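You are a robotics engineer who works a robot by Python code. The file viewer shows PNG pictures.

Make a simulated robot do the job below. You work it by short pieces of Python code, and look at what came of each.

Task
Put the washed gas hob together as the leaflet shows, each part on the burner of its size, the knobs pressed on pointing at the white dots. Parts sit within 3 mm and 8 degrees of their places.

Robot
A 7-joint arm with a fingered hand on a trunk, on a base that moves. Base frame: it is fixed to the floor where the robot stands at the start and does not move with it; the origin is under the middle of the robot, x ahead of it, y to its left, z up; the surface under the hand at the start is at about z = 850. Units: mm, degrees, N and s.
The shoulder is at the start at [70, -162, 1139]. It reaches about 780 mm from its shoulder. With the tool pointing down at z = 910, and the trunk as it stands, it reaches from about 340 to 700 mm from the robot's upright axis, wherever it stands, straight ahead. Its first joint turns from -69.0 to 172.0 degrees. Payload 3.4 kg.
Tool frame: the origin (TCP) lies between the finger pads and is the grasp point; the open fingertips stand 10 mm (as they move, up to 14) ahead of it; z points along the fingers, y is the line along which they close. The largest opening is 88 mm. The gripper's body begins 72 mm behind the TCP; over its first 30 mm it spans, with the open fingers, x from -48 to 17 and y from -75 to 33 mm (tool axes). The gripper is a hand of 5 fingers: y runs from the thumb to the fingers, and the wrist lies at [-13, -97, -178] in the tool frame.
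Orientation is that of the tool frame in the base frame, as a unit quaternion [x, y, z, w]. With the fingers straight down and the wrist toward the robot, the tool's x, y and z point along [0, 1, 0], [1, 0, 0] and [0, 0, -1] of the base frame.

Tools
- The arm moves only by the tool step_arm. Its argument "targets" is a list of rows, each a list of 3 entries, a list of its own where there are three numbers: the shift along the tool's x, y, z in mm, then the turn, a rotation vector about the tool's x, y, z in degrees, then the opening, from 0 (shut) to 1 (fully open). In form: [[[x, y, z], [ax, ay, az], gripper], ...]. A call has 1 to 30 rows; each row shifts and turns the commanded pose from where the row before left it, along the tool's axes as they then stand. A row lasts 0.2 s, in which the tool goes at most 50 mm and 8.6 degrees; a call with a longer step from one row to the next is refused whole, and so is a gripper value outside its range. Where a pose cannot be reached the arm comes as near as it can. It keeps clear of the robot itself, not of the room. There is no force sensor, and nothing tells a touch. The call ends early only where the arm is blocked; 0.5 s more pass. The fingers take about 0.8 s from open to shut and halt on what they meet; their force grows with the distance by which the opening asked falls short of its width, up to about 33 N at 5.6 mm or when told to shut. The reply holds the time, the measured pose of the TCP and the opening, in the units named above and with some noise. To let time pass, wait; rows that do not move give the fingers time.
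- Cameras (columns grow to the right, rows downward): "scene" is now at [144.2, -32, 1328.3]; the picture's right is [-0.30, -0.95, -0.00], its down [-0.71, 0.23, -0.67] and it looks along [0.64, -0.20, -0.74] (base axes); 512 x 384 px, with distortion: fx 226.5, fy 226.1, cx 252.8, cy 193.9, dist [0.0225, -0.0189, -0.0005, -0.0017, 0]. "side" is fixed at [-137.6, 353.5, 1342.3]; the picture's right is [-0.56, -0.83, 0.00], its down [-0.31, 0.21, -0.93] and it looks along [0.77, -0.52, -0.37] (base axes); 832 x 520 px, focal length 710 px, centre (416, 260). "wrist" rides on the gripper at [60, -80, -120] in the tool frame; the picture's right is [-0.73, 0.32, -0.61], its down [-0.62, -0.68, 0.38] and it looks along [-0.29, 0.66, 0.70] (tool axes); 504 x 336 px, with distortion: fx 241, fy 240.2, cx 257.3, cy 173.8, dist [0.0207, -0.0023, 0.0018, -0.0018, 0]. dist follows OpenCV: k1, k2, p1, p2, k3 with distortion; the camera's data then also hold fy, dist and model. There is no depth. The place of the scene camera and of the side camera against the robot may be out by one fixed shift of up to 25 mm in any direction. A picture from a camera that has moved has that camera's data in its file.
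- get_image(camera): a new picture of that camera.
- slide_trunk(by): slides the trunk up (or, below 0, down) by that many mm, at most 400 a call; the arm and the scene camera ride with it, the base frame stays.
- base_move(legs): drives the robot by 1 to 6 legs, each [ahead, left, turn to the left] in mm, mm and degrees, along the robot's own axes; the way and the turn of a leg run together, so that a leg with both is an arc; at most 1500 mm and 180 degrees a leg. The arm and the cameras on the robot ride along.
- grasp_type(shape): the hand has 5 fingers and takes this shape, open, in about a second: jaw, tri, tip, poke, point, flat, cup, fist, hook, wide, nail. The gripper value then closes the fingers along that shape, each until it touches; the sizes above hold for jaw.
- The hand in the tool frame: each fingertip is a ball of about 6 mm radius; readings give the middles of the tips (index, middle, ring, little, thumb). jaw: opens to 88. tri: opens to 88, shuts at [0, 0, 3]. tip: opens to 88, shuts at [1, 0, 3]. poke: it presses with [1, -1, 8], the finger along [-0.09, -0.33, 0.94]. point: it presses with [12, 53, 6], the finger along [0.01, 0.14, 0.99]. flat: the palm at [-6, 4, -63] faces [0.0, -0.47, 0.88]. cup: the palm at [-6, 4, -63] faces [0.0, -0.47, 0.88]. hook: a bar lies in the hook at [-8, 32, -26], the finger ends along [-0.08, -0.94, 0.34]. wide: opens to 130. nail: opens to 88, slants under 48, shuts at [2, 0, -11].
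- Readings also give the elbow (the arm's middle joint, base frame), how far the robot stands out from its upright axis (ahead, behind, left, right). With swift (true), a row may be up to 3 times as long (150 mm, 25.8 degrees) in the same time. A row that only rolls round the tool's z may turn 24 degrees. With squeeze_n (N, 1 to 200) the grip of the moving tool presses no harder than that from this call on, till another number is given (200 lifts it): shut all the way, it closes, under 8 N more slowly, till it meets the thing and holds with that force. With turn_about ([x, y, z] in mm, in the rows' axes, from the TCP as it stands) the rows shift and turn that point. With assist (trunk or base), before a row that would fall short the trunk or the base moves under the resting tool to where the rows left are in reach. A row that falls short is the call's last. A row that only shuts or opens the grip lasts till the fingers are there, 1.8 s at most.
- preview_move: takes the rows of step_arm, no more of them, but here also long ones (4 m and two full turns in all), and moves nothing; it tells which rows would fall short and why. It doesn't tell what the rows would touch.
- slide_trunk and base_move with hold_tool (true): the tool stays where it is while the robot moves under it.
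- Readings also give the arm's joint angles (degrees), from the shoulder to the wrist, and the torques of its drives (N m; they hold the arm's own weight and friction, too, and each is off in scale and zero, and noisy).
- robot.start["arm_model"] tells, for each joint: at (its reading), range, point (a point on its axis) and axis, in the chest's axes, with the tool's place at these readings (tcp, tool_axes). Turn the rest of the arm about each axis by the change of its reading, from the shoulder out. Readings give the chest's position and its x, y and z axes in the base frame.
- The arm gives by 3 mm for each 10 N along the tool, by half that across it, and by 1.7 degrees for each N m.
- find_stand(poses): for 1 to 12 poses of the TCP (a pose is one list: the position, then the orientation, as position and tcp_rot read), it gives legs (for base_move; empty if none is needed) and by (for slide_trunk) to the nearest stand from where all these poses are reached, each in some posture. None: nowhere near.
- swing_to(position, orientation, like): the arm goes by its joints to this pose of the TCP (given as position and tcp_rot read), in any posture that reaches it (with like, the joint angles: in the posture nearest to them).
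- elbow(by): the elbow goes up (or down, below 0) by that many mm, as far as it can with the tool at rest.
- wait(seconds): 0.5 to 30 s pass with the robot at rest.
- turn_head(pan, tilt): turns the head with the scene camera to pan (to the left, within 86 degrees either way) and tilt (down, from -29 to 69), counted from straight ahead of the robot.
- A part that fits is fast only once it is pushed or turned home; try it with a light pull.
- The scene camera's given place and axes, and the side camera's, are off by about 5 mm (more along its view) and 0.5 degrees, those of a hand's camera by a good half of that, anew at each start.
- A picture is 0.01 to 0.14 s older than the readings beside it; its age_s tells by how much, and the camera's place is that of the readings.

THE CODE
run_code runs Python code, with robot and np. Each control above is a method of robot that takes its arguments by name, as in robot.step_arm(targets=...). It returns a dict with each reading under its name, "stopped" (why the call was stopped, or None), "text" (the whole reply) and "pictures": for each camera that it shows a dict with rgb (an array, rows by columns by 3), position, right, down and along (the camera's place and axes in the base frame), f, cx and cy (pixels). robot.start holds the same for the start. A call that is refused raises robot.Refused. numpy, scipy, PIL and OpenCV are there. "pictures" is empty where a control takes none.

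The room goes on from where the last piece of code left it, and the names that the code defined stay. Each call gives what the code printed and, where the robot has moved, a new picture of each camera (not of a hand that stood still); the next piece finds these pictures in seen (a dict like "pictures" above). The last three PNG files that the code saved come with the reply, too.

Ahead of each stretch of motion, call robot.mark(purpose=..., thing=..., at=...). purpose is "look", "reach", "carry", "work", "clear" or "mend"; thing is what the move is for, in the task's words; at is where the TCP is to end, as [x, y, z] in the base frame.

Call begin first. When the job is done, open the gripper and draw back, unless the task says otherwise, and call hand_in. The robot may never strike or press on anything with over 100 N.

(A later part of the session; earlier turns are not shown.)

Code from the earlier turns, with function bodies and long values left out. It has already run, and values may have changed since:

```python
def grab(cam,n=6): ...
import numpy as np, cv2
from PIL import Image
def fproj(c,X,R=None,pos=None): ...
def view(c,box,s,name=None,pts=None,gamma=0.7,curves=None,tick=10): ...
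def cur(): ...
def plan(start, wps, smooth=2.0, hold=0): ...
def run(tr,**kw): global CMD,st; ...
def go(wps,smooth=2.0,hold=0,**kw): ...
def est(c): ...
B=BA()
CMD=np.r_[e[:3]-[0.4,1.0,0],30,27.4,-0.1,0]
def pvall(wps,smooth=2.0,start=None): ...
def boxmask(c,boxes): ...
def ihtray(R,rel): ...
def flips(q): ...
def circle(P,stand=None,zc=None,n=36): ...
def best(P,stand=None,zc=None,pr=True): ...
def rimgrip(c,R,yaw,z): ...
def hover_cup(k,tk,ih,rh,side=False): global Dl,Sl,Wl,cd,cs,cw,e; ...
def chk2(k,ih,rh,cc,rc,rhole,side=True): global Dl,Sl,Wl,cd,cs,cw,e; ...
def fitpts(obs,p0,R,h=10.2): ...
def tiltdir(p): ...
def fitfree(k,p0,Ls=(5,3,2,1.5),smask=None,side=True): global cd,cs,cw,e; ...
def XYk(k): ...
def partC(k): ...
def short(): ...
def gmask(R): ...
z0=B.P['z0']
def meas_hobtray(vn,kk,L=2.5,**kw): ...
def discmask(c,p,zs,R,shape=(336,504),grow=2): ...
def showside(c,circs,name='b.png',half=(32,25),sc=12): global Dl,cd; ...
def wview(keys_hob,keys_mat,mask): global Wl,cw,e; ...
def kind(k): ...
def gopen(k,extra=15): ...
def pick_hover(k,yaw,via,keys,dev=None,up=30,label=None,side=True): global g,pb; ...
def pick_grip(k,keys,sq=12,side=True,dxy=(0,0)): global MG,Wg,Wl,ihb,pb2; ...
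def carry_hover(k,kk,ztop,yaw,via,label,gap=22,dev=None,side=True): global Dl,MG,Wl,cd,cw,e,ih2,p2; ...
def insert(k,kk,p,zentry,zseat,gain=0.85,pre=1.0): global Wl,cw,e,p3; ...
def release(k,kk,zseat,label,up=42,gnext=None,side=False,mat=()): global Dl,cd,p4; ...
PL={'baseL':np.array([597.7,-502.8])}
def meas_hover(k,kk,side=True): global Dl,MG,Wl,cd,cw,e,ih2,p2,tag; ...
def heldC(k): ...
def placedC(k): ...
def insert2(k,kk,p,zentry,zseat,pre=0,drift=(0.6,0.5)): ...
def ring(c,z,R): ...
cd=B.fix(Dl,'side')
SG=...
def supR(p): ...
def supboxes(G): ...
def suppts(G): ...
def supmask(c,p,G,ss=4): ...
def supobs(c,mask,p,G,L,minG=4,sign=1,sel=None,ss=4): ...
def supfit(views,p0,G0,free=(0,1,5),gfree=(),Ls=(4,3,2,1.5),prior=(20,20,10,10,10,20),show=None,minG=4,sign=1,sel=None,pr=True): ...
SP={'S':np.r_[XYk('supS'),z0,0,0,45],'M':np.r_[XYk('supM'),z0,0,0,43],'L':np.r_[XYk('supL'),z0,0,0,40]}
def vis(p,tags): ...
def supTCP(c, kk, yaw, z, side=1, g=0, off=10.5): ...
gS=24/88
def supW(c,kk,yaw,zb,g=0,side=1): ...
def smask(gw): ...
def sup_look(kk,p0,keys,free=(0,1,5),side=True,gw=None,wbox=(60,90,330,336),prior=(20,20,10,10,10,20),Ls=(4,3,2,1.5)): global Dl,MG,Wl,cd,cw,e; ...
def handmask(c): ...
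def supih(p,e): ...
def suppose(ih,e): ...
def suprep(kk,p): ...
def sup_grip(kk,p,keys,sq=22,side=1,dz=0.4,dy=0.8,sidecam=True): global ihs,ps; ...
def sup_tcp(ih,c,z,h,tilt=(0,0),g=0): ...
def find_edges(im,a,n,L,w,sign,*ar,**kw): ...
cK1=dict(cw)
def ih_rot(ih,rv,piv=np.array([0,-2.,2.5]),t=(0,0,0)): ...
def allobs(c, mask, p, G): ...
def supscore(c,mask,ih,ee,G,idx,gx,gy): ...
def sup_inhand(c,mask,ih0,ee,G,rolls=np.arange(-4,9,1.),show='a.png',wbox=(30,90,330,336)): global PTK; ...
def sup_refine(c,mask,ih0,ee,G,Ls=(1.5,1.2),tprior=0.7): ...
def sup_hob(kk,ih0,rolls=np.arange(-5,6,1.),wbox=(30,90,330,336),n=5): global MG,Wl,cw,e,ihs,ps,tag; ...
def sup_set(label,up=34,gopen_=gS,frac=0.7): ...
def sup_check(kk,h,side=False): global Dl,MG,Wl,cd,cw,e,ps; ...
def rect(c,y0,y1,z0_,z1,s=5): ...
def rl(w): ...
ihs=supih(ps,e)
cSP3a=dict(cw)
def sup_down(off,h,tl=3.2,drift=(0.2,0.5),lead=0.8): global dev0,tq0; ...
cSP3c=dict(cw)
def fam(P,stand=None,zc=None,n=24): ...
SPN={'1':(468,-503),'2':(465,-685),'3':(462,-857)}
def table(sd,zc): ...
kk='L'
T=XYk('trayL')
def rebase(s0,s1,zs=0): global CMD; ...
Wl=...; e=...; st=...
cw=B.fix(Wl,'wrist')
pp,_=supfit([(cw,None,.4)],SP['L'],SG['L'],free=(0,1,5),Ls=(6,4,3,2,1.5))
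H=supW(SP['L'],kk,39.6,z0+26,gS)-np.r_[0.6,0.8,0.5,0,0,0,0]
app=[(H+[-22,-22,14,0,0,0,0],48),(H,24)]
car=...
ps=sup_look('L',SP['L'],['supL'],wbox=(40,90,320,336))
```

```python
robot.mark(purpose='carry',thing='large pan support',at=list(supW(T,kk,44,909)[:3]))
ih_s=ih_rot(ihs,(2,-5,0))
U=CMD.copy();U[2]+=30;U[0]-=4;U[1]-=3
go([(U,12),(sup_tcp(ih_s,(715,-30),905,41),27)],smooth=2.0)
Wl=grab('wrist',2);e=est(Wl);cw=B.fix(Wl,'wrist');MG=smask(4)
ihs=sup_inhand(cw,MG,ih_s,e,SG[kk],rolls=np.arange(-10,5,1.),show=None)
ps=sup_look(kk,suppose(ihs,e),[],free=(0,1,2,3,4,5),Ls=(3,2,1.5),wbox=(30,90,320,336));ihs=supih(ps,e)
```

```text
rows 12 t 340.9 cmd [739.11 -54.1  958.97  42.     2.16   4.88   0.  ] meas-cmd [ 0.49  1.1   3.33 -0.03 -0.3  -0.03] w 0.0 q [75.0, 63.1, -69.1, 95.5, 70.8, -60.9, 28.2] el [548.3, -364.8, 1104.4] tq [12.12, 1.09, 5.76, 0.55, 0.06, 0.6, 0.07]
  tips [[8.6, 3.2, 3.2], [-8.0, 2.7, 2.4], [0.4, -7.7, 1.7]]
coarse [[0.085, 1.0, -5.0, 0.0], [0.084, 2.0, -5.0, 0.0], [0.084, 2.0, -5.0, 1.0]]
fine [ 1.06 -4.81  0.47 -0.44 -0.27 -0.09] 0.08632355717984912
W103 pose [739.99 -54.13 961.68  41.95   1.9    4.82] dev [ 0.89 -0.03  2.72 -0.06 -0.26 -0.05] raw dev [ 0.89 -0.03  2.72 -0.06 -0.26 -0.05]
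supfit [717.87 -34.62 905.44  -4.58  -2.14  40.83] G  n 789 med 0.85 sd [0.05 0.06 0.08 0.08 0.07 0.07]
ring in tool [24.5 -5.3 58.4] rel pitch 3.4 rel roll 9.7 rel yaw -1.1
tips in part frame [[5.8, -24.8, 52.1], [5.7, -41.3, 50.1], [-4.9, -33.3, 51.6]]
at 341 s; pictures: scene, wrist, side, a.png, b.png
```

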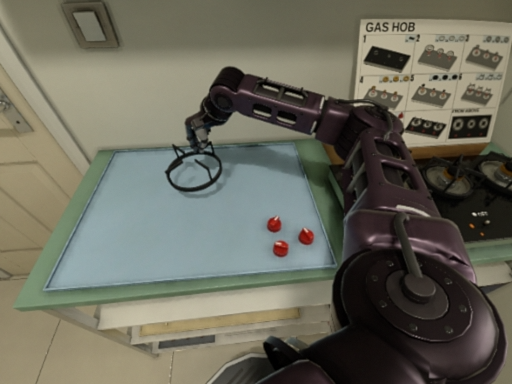

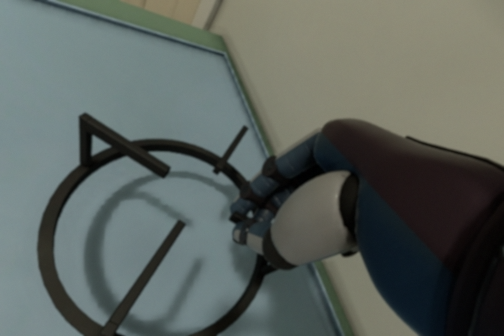

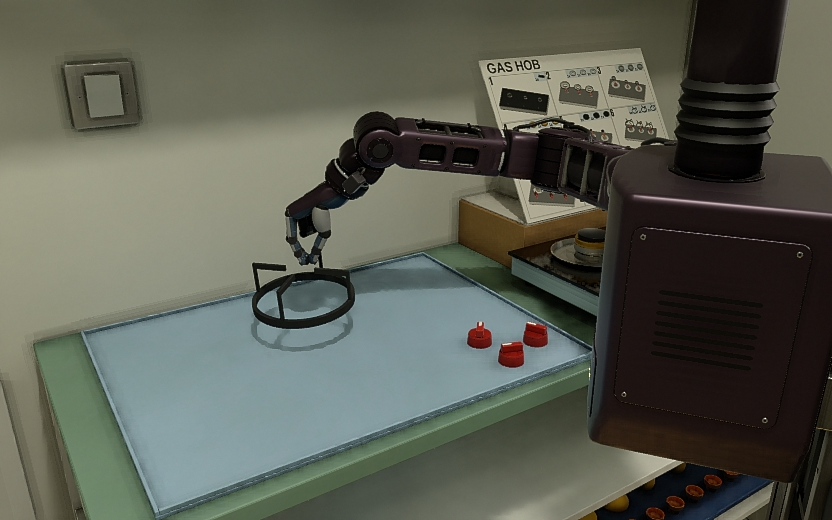

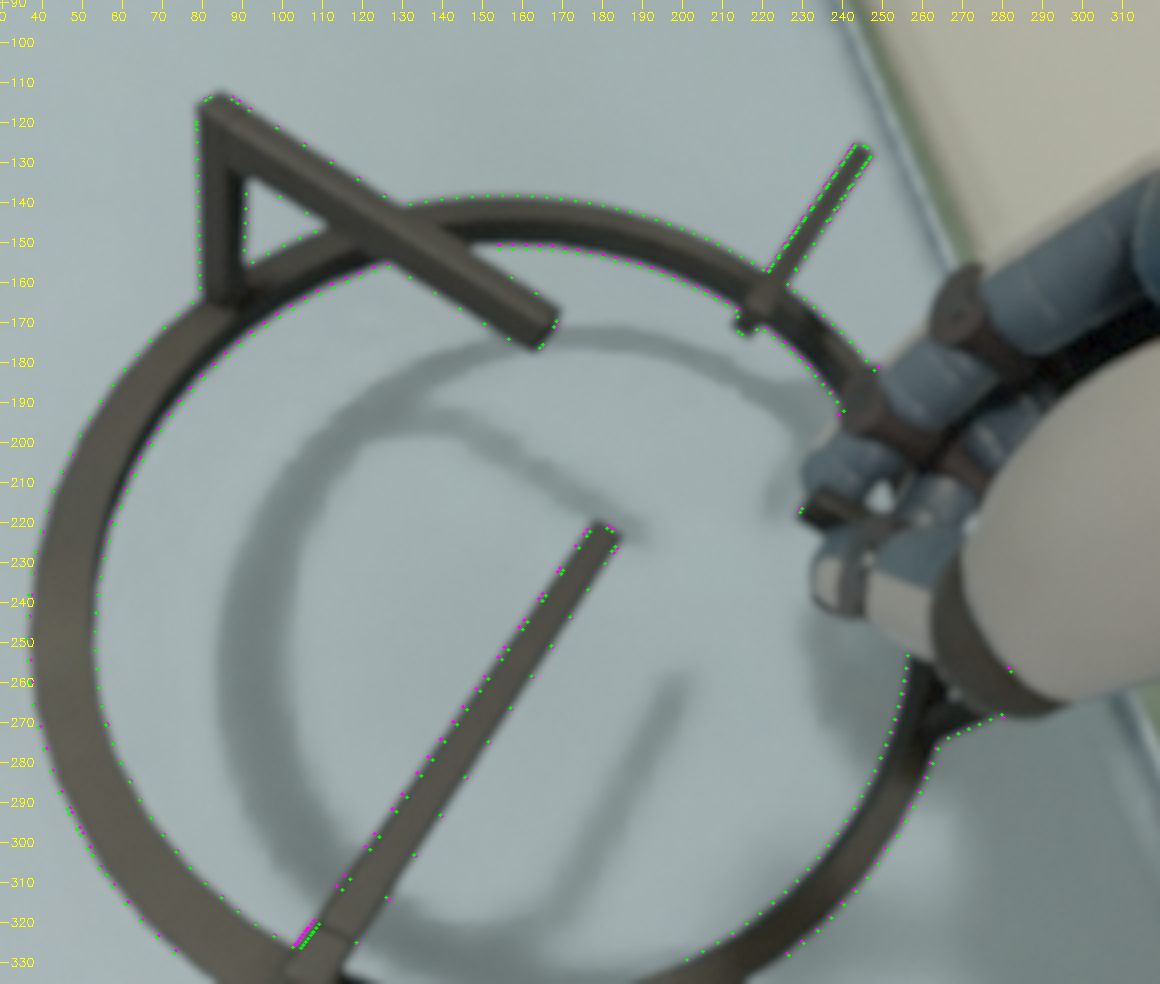

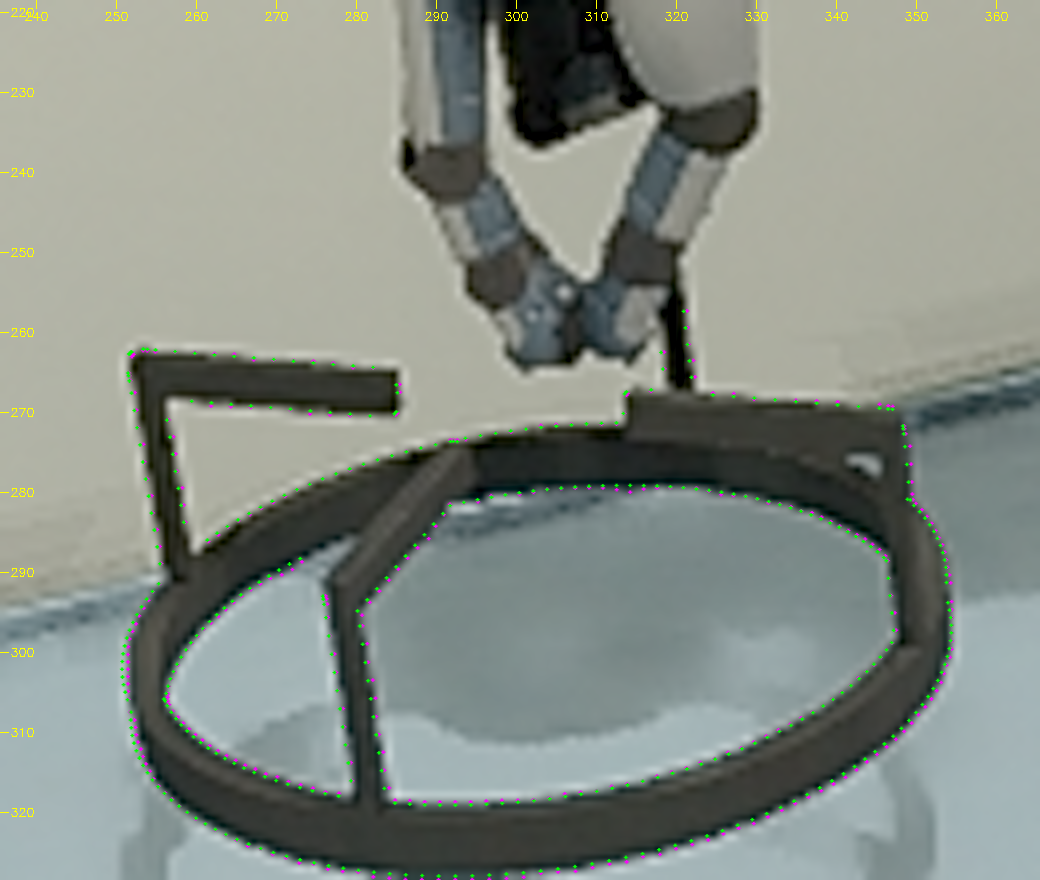

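```python
DH=np.r_[0.8,0.2,1.5,0,0,0,0]
w=[(sup_tcp(ihs,(650,-220),945,42),32),(sup_tcp(ihs,(607,-370),970,43),34),(sup_tcp(ihs,(599,-470),970,44),30),(sup_tcp(ihs,T,964,43.9)-DH,22),(sup_tcp(ihs,T,938,43.9)-DH,15)]
for a,v in w:print(a.round(1))
r=pvall(w+[(sup_tcp(ihs,T,909,43.9),10)],smooth=2.5)
if 'every row' in r['text']:
    go(w,smooth=2.5);print(short());pt,pc=sup_hob('L',ihs,rolls=np.arange(-9,3,1.),wbox=(20,90,320,336))
```

```text
[ 674.6 -243.4  998.6   43.3    3.4    9.7    0. ]
[ 632.1 -393.  1023.6   44.3    3.4    9.7    0. ]
[ 624.5 -492.5 1023.6   45.3    3.4    9.7    0. ]
[ 623.4 -524.7 1016.1   45.2    3.4    9.7    0. ]
[ 623.4 -524.7  990.1   45.2    3.4    9.7    0. ]
23 rows; k 1 | every row is in reach
fingertips at the last pose, as now bent (base frame): [[621.0, -516.0, 963.0], [633.0, -528.0, 961.0], [642.0, -551.0, 1015.0], [648.0, -559.0, 1017.0], [620.0, -530.0, 962.0]]
rows 21 t 346.2 cmd [ 623.36 -524.75  990.14   45.21    3.39    9.66    0.  ] meas-cmd [-1.26 -0.05  1.56  0.33 -0.22  0.19] w 0.0 q [78.4, 119.4, -83.1, 72.2, 135.7, -75.0, -59.5] el [327.1, -546.0, 1164.3] tq [-1.32, 1.92, 5.15, -0.47, 0.82, 0.07, 0.14]
  tips [[7.3, 3.6, 3.3], [-7.3, 3.1, 2.5], [0.4, -7.7, 1.7]]
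[]
coarse [[0.076, 0.0, -7.0, 1.0], [0.075, 1.0, -8.0, 1.0], [0.075, 1.0, -7.0, 2.0]]
fine [ 0.5  -7.22  1.2  -0.37 -0.3   0.23] 0.08093286216052749
refine [ 0.53 -0.22  0.22  0.07  0.44  0.08] n 271 med 0.87
fit [ 598.8  -502.92  909.13    0.      0.  ] n 45 med 0.38 sd [0.24 0.16]
fit [ 599.31 -502.55  928.9     0.      0.  ] n 40 med 0.7 sd [0.17 0.2 ]
camera error by tray [ 0.04 -0.95] by crown [1.59 0.01]
ring in tool [16.8 -5.7 61.3] rel pitch 4.9 rel roll 17.0 rel yaw -2.9
tips in part frame [[5.9, -25.9, 53.3], [6.1, -40.1, 49.7], [-5.1, -33.3, 51.8]]
pose [ 602.75 -509.39  934.6    -6.11   -4.04   42.57] dev [ 0.23 -2.05  2.23  0.26 -0.09  0.17] 
ring-tray [ 3.96 -6.47] by crown [ 2.41 -7.43] above hob 25.5
at 346 s; pictures: scene, wrist, side, a.png
```

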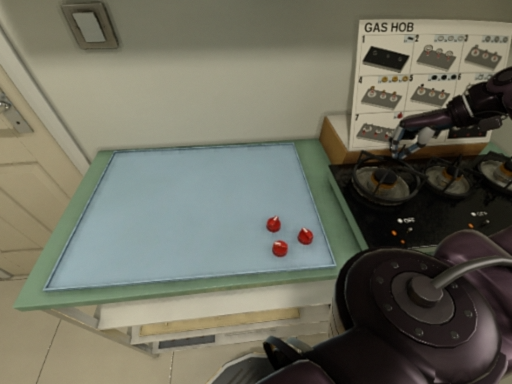

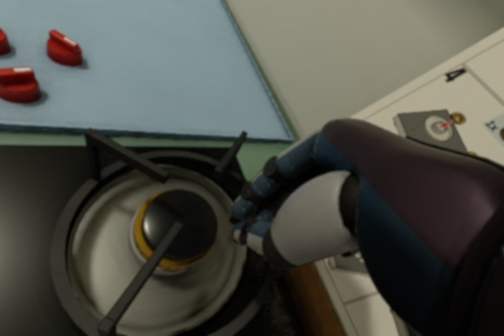

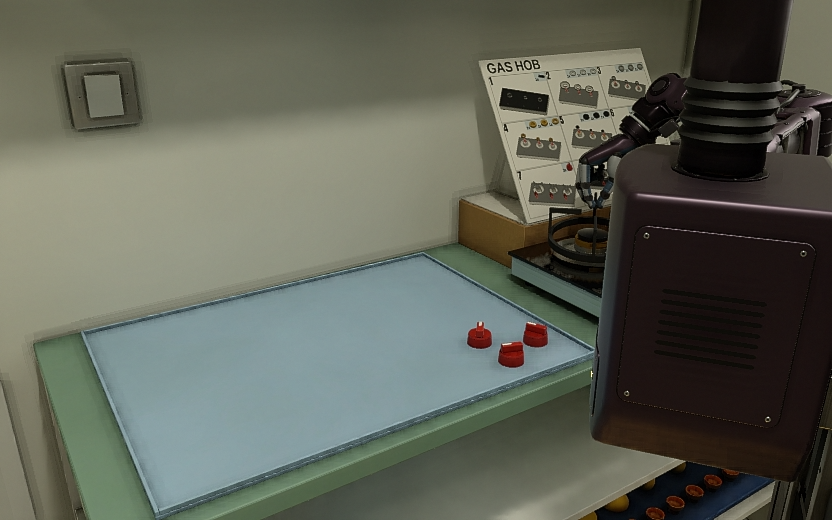

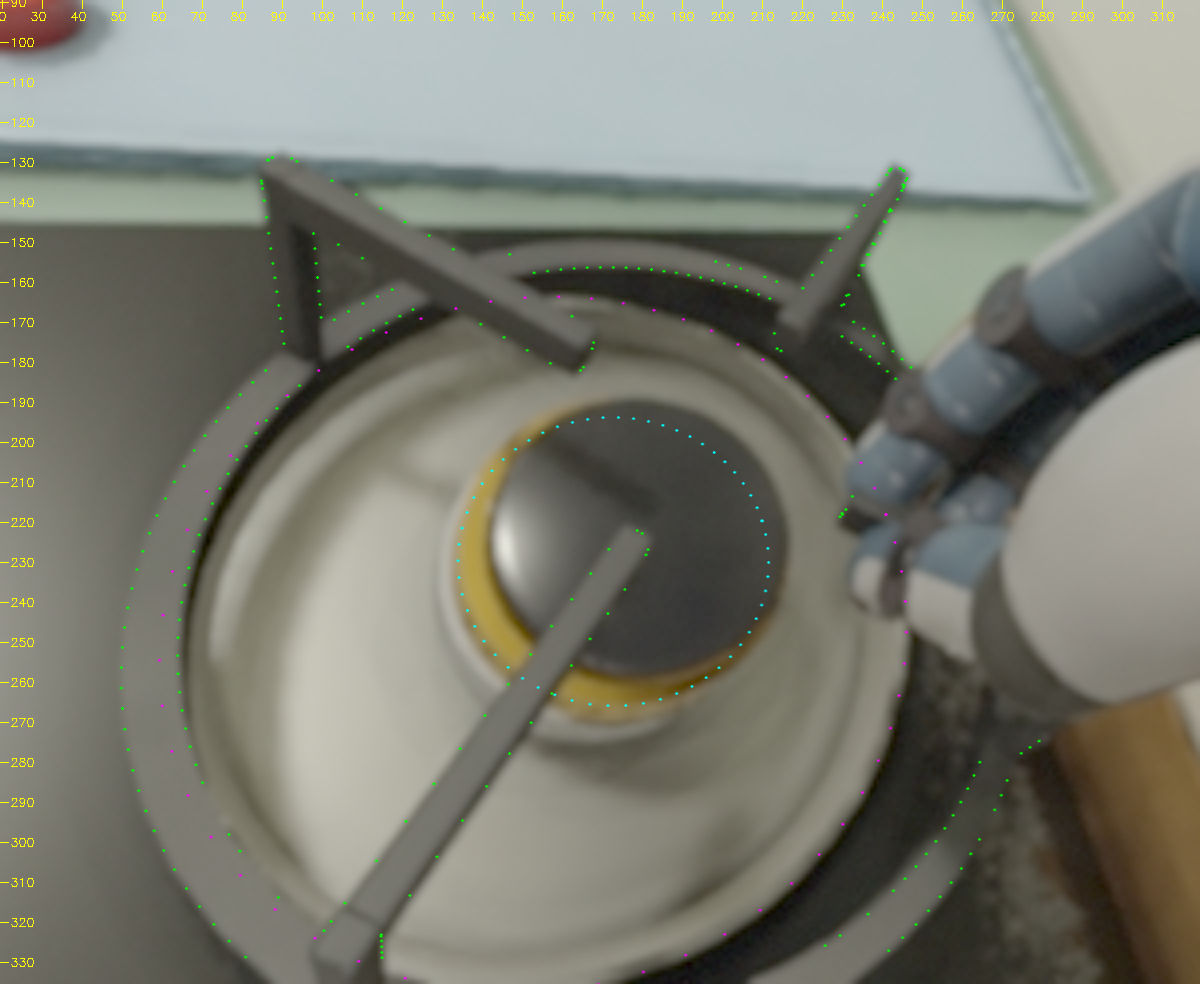

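```python
def sup_down(off,h,tl=3.2,drift=(0.2,0.5),lead=0.8,lead2=None,extra=0.2):
    global dev0,tq0
    tv=ps[3:5]/np.hypot(*ps[3:5])*tl;u=np.array([tv[1],-tv[0]])/tl;drop=SG[kk][0]*np.sin(np.radians(tl));zh_=B.P['zh']
    DEV=np.r_[e-CMD[:6],0];c=ps[:2]-np.array(off);lead2=0.4*lead if lead2 is None else lead2
    A=sup_tcp(ihs,c+lead*u-np.array(drift)*.5,zh_+10.2+drop+3.5,h,tilt=tv)-DEV
    F=sup_tcp(ihs,c+lead2*u-np.array(drift),zh_+drop+extra,h,tilt=tv)-DEV
    dev0=e-CMD[:6];tq0=np.array(st['joint torques']);print('A-CMD',A-CMD,u,drop)
    go([(A,7),(F,5)],smooth=1.0)
sup_down((3.6,-6.7),43.5,tl=6.8,lead=3.2,lead2=2.6,drift=(0.3,0.5),extra=0.5)
pt,pc=sup_hob('L',ihs,rolls=np.arange(-6,8,1.),wbox=(20,90,320,336));print('dev change',e-CMD[:6]-dev0,'tq',np.array(st['joint torques'])-tq0)
```

```text
A-CMD [-4.85  9.09 -3.28  0.93  0.    0.53  0.  ] [-0.55  0.83] 8.750053257850421
rows 6 t 347.7 cmd [ 618.69 -516.41  973.66   46.13    3.39   10.19    0.  ] meas-cmd [ 0.71  0.71  1.84  0.01 -0.06  0.31] w 0.0 q [80.0, 119.8, -87.0, 74.8, 136.3, -72.6, -60.2] el [323.7, -548.1, 1156.2] tq [-0.76, 2.24, 5.14, -0.18, 0.82, 0.08, 0.17]
  tips [[7.3, 3.6, 3.3], [-7.3, 3.1, 2.5], [0.4, -7.7, 1.7]]
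coarse [[0.078, 0.0, 0.0, 0.0], [0.076, -1.0, 0.0, -1.0], [0.074, 0.0, 0.0, -1.0]]
fine [-0.28 -0.01 -0.17  0.54  0.18  0.09] 0.08000015146221925
refine [ 0.51 -0.15  0.14 -0.42 -0.1  -0.12] n 258 med 1.02
fit [ 598.75 -501.97  909.13    0.      0.  ] n 5 med 0.0 sd [2. 2.]
fit [ 598.8  -504.01  928.9     0.      0.  ] n 51 med 0.78 sd [0.19 0.15]
camera error by tray [0. 0.] by crown [ 1.08 -1.44]
ring in tool [16.8 -5.9 61.3] rel pitch 5.1 rel roll 17.1 rel yaw -2.8
tips in part frame [[5.8, -26.0, 53.2], [6.0, -40.2, 49.6], [-5.2, -33.4, 51.8]]
pose [ 598.89 -499.21  916.43   -5.81   -3.72   43.42] dev [ 1.73 -0.29  0.25  0.13  0.03  0.26] 
ring-tray [0.14 2.76] by crown [-0.94  4.21] above hob 7.3
dev change [ 1.5   1.76 -1.97 -0.13  0.11  0.09] tq [ 0.56  0.32 -0.01  0.29  0.    0.01  0.03]
at 348 s; pictures: scene, wrist, side, a.png
```

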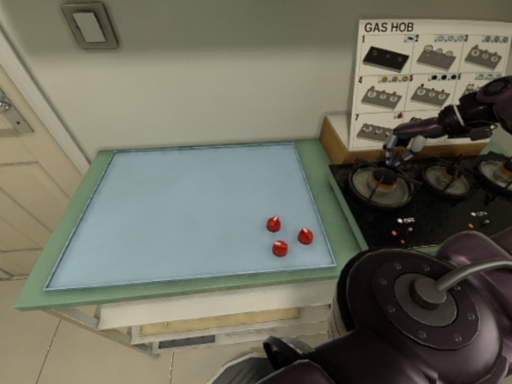

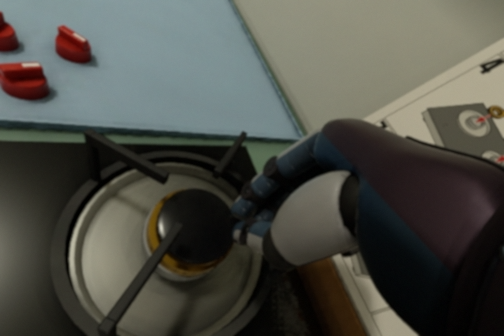

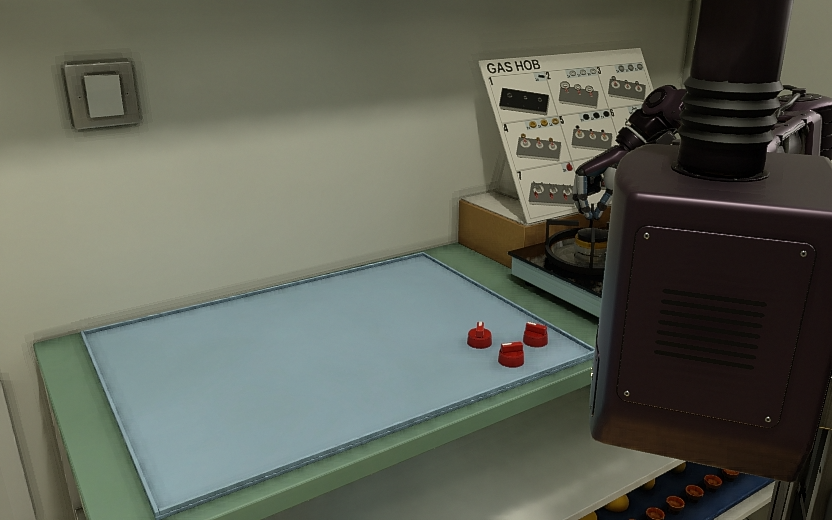

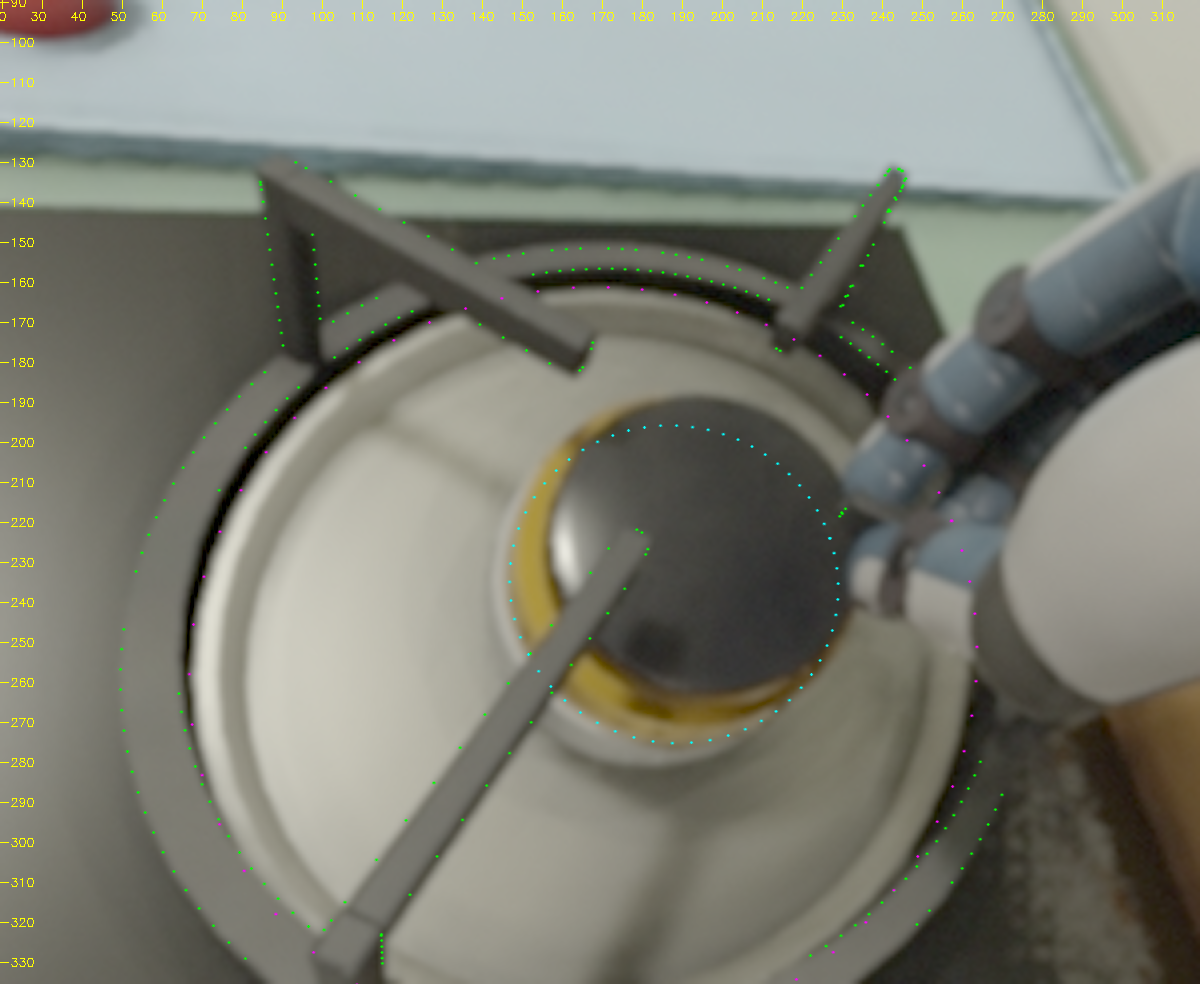

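```python
DEV=np.r_[e-CMD[:6],0];DEV[2]+=0.6;c=ps[:2]-np.array([-0.6,3.2]);tv=ps[3:5]/np.hypot(*ps[3:5]);u=np.array([tv[1],-tv[0]]);zh_=B.P['zh']
W1=sup_tcp(ihs,c+0.2*u,zh_+74*np.sin(np.radians(5.3))+0.3,43.7,tilt=tv*5.3)-DEV
W2=sup_tcp(ihs,c+0.2*u,zh_+74*np.sin(np.radians(1.2))+0.0,43.7,tilt=tv*1.2)-DEV
print(W1-CMD,W2-CMD);r=pvall([(W1,3),(W2,2.5)],smooth=1.0)
if 'every row' in r['text']:
    dev0=e-CMD[:6];tq0=np.array(st['joint torques'])
    go([(W1,3),(W2,2.5)],smooth=1.0)
    pt,pc=sup_hob('L',ihs,rolls=np.arange(-4,8,1.),wbox=(20,90,320,336));print('dev change',e-CMD[:6]-dev0,'tq',np.array(st['joint torques'])-tq0)
```

```text
[ 1.46 -4.25 -1.52  0.35  0.36  1.56  0.  ] [ 3.61 -7.6  -9.25  0.59  1.39  5.53  0.  ]
7 rows; k 1 | every row is in reach
fingertips at the last pose, as now bent (base frame): [[620.0, -516.0, 966.0], [630.0, -526.0, 962.0], [643.0, -555.0, 1013.0], [650.0, -563.0, 1014.0], [618.0, -530.0, 964.0]]
rows 7 t 349.6 cmd [ 622.3  -524.01  964.41   46.73    4.78   15.72    0.  ] meas-cmd [ 2.4  -0.19  1.39  0.15 -0.22  0.04] w 0.0 q [82.2, 115.3, -90.7, 64.3, 140.4, -79.0, -63.7] el [346.9, -543.8, 1147.3] tq [-0.14, 1.01, 4.6, -0.6, 0.89, -0.1, 0.08]
  tips [[4.9, 4.2, 3.5], [-7.3, 3.1, 2.5], [-0.7, -8.3, 1.8]]
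coarse [[0.075, -1.0, -1.0, 2.0], [0.074, 0.0, -1.0, 1.0], [0.074, -1.0, 0.0, 2.0]]
fine [-0.75 -0.2   2.63 -0.13 -0.23 -0.26] 0.08148906886517254
refine [ 0.03 -0.23  0.13 -0.04 -0.24 -0.31] n 264 med 1.01
fit [ 598.75 -501.97  909.13    0.      0.  ] n 5 med 0.0 sd [2. 2.]
fit [ 598.03 -503.89  928.9     0.      0.  ] n 48 med 0.45 sd [0.19 0.13]
camera error by tray [0. 0.] by crown [ 0.32 -1.32]
ring in tool [16.3 -4.8 60.9] rel pitch 5.3 rel roll 17.3 rel yaw -6.0
tips in part frame [[6.7, -27.6, 52.0], [6.8, -39.6, 49.2], [-5.2, -34.4, 50.8]]
pose [ 599.69 -503.2   911.7    -1.54   -0.83   40.92] dev [ 0.81 -1.28  1.7   0.2  -0.1  -0.04] 
ring-tray [ 0.93 -1.23] by crown [0.62 0.09] above hob 2.6
dev change [-0.92 -0.99  1.45  0.06 -0.13 -0.3 ] tq [ 0.62 -1.23 -0.54 -0.42  0.07 -0.18 -0.09]
at 350 s; pictures: scene, wrist, side, a.png
```

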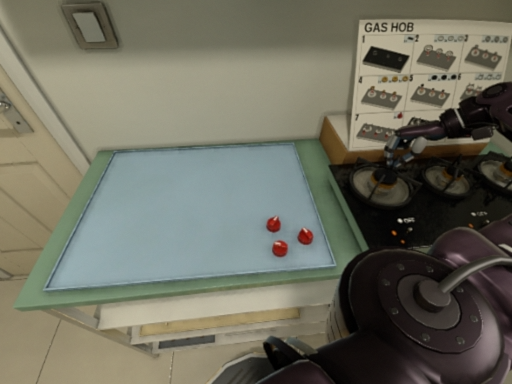

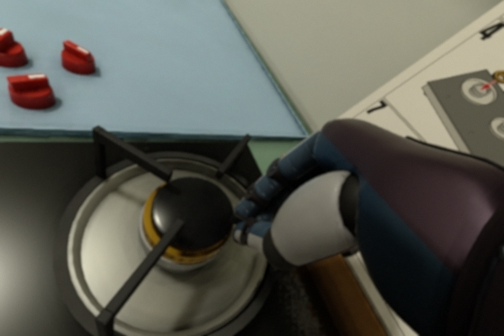

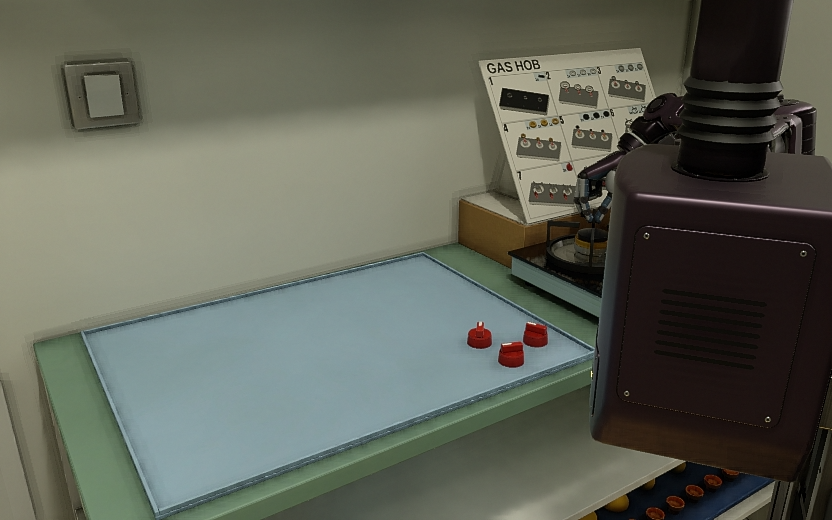

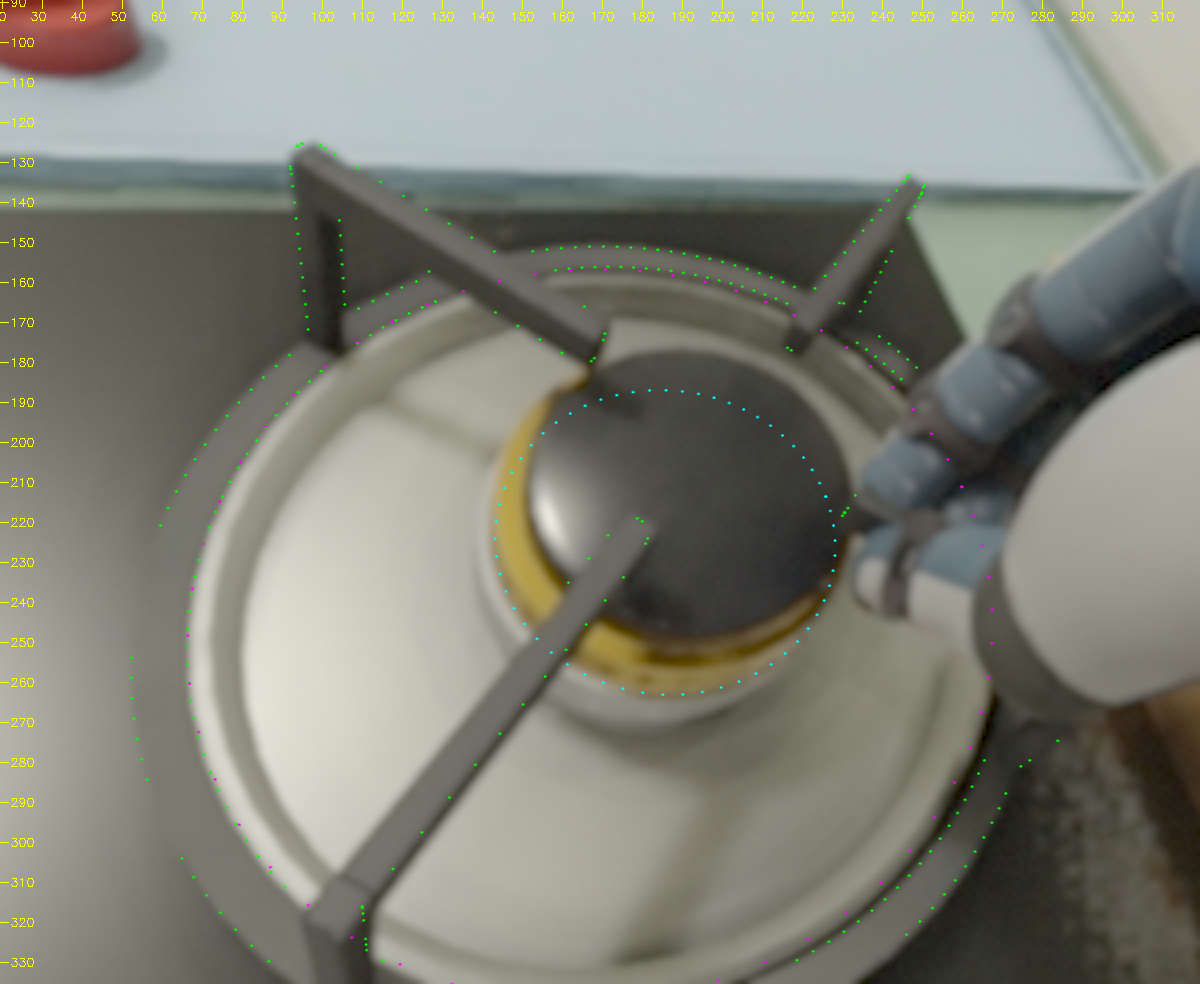

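```python
O=CMD.copy();O[6]=gS;O1=O.copy();O1[2]+=15;O1[4:6]*=0.6;U=O.copy();U[2]+=34;U[4:6]=(1,3);U[3]=44
r=pvall([(O1,14),(U,18)],smooth=1.0,start=O)
robot.mark(purpose='clear',thing='large pan support',at=list(U[:3]))
if 'every row' in r['text']:
    run(np.vstack([[O,O],plan(O,[(O1,14),(U,18)],1.0)]));PL['supL']=sup_check('L',41,side=True);cKN=dict(cw)
```

```text
4 rows; k 1 | every row is in reach
fingertips at the last pose, as now bent (base frame): [[623.0, -518.0, 998.0], [630.0, -527.0, 997.0], [637.0, -545.0, 1054.0], [643.0, -553.0, 1057.0], [618.0, -531.0, 998.0]]
rows 6 t 352.2 cmd [ 622.3  -524.01  998.41   44.      1.      3.      0.27] meas-cmd [-0.    0.61  2.19 -0.02  0.08  0.32] w 25.7 q [76.5, 122.7, -80.0, 80.2, 130.0, -69.1, -55.8] el [311.8, -549.0, 1173.1] tq [-1.02, 2.18, 4.76, -0.73, 0.55, 0.08, 0.02]
  tips [[7.0, 16.4, 2.3], [-7.3, 18.2, 3.0], [0.1, -19.2, 1.9]]
placed [ 599.91 -503.61  911.05    0.05   -0.32   41.65] -tray [ 1.16 -1.64  1.92] n 354 med 0.76
at 352 s; pictures: scene, wrist, side, a.png, b.png
```

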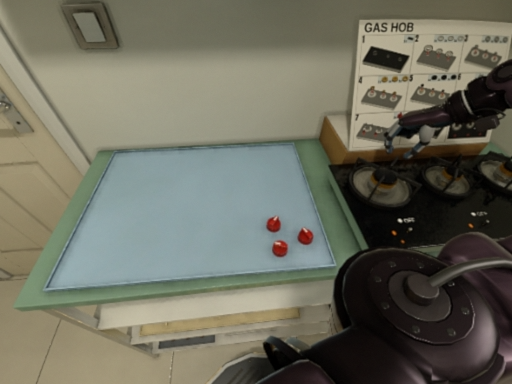

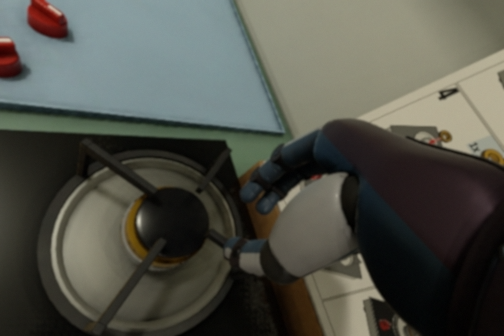

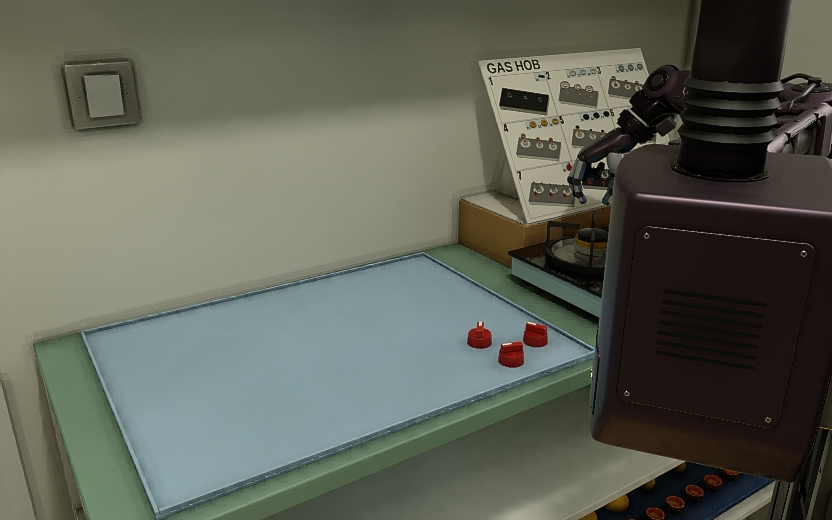

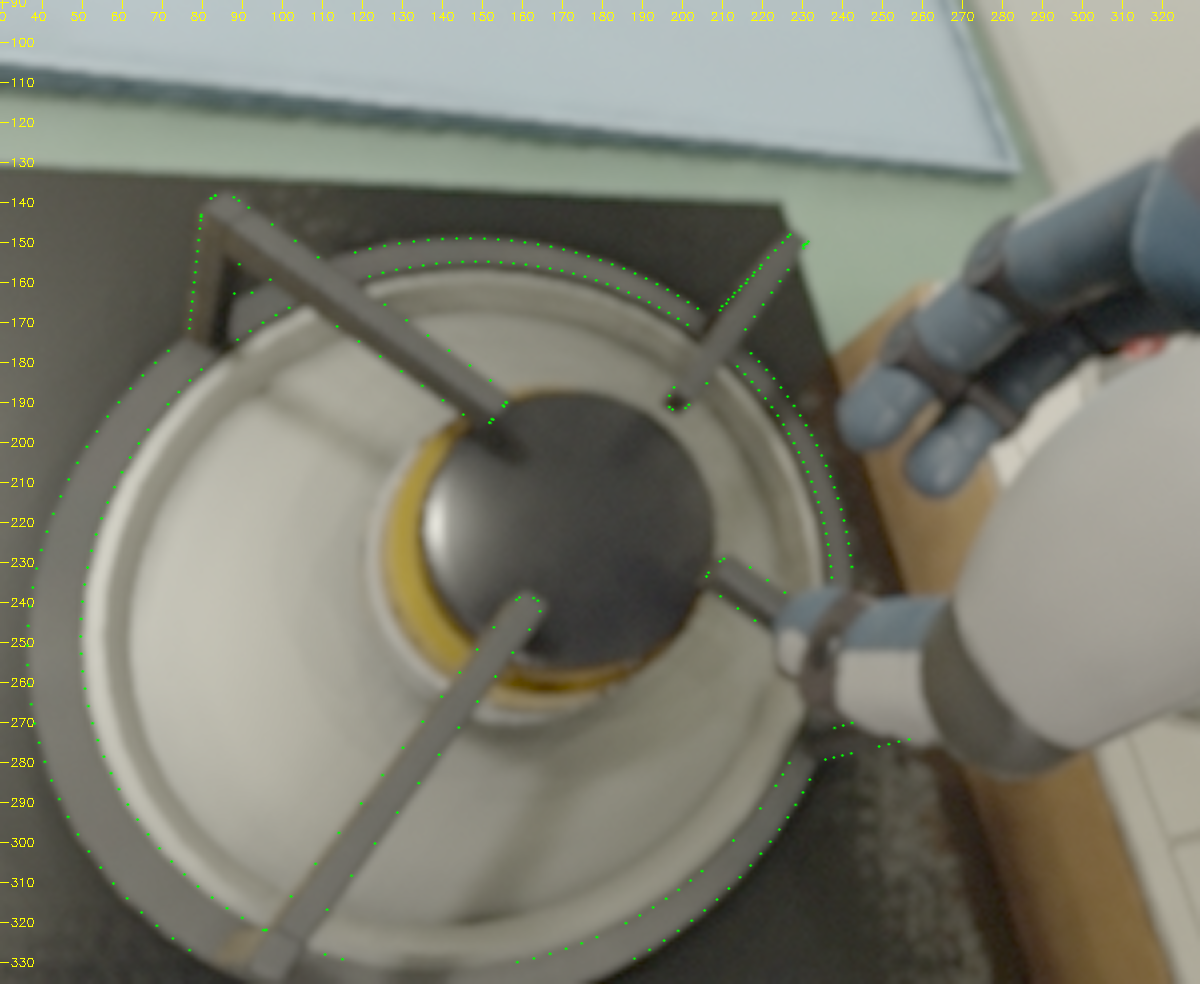

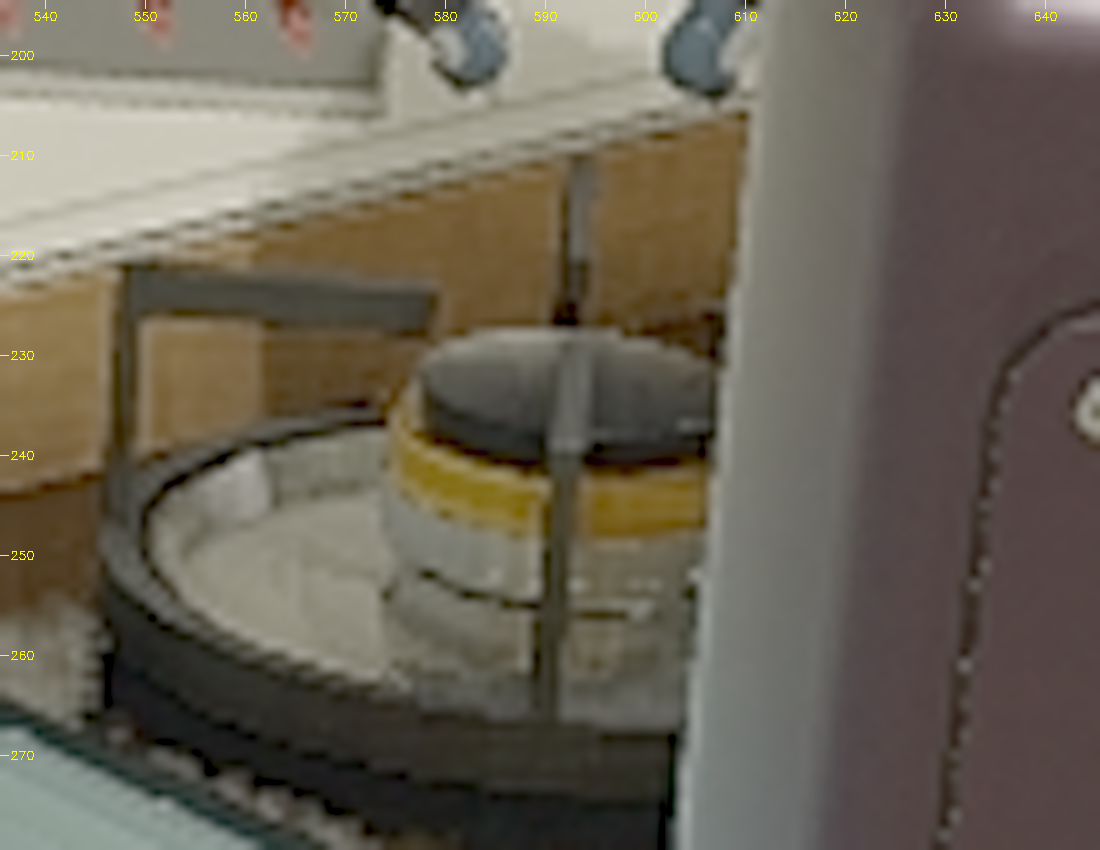

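```python
mk=boxmask(cd,[(607,150,832,300),(540,238,640,300)])
p_,_=supfit([(cd,mk,.3)],np.r_[XYk('trayL'),B.P['zh'],0,0,41.7],SG['L'],free=(2,5),Ls=(2,1.5),sel=lambda K,P:K<8,prior=(1,1,5,1,1,3))
cD_L=dict(cd)
view(cK1,(0,240,80,320),8,'d.png',gamma=0.7);a=np.array(Image.open('d.png'))
b=view(cd,(460,310,560,374),10,None,gamma=0.7)
Image.fromarray(np.hstack([a[:640],b[:640]])).save('a.png')
ims=[view(c,bx,9,None,gamma=0.5) for c,bx in ((cSP3a,(325,266,395,336)),(cSP3c,(310,266,380,336)))]
Image.fromarray(np.hstack(ims)).save('b.png')
cD=B.cam('Dh1') if 'Dh1' in B.V else None
print(B.V['Wh1']['c']['position'],B.V['Wh2']['c']['position'])
def seen_sp(c,X):
    u=fproj(c,X)[0];return 5<u[0]<c['rgb'].shape[1]-5 and 5<u[1]<c['rgb'].shape[0]-5
for n,c0 in SPN.items():
    X=np.r_[c0,916];print(n,[(t,fproj(B.cam(t),X)[0].round().astype(int).tolist(),int(np.linalg.norm(B.cam(t)['position']-X))) for t in B.V if t[0] in 'WH' and seen_sp(B.cam(t),X) and (B.V[t].get('mask') is None or not B.V[t]['mask'][tuple(fproj(B.cam(t),X)[0].round().astype(int)[::-1])])])
```

```text
supfit [ 598.75 -501.97  909.32    0.      0.     42.88] G  n 130 med 1.21 sd [0.38 0.22]
[ 433.9 -599.8 1106.5] [ 465.  -700.9 1018.8]
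1 []
2 []
3 []
at 352 s; pictures: d.png, a.png, b.png
```

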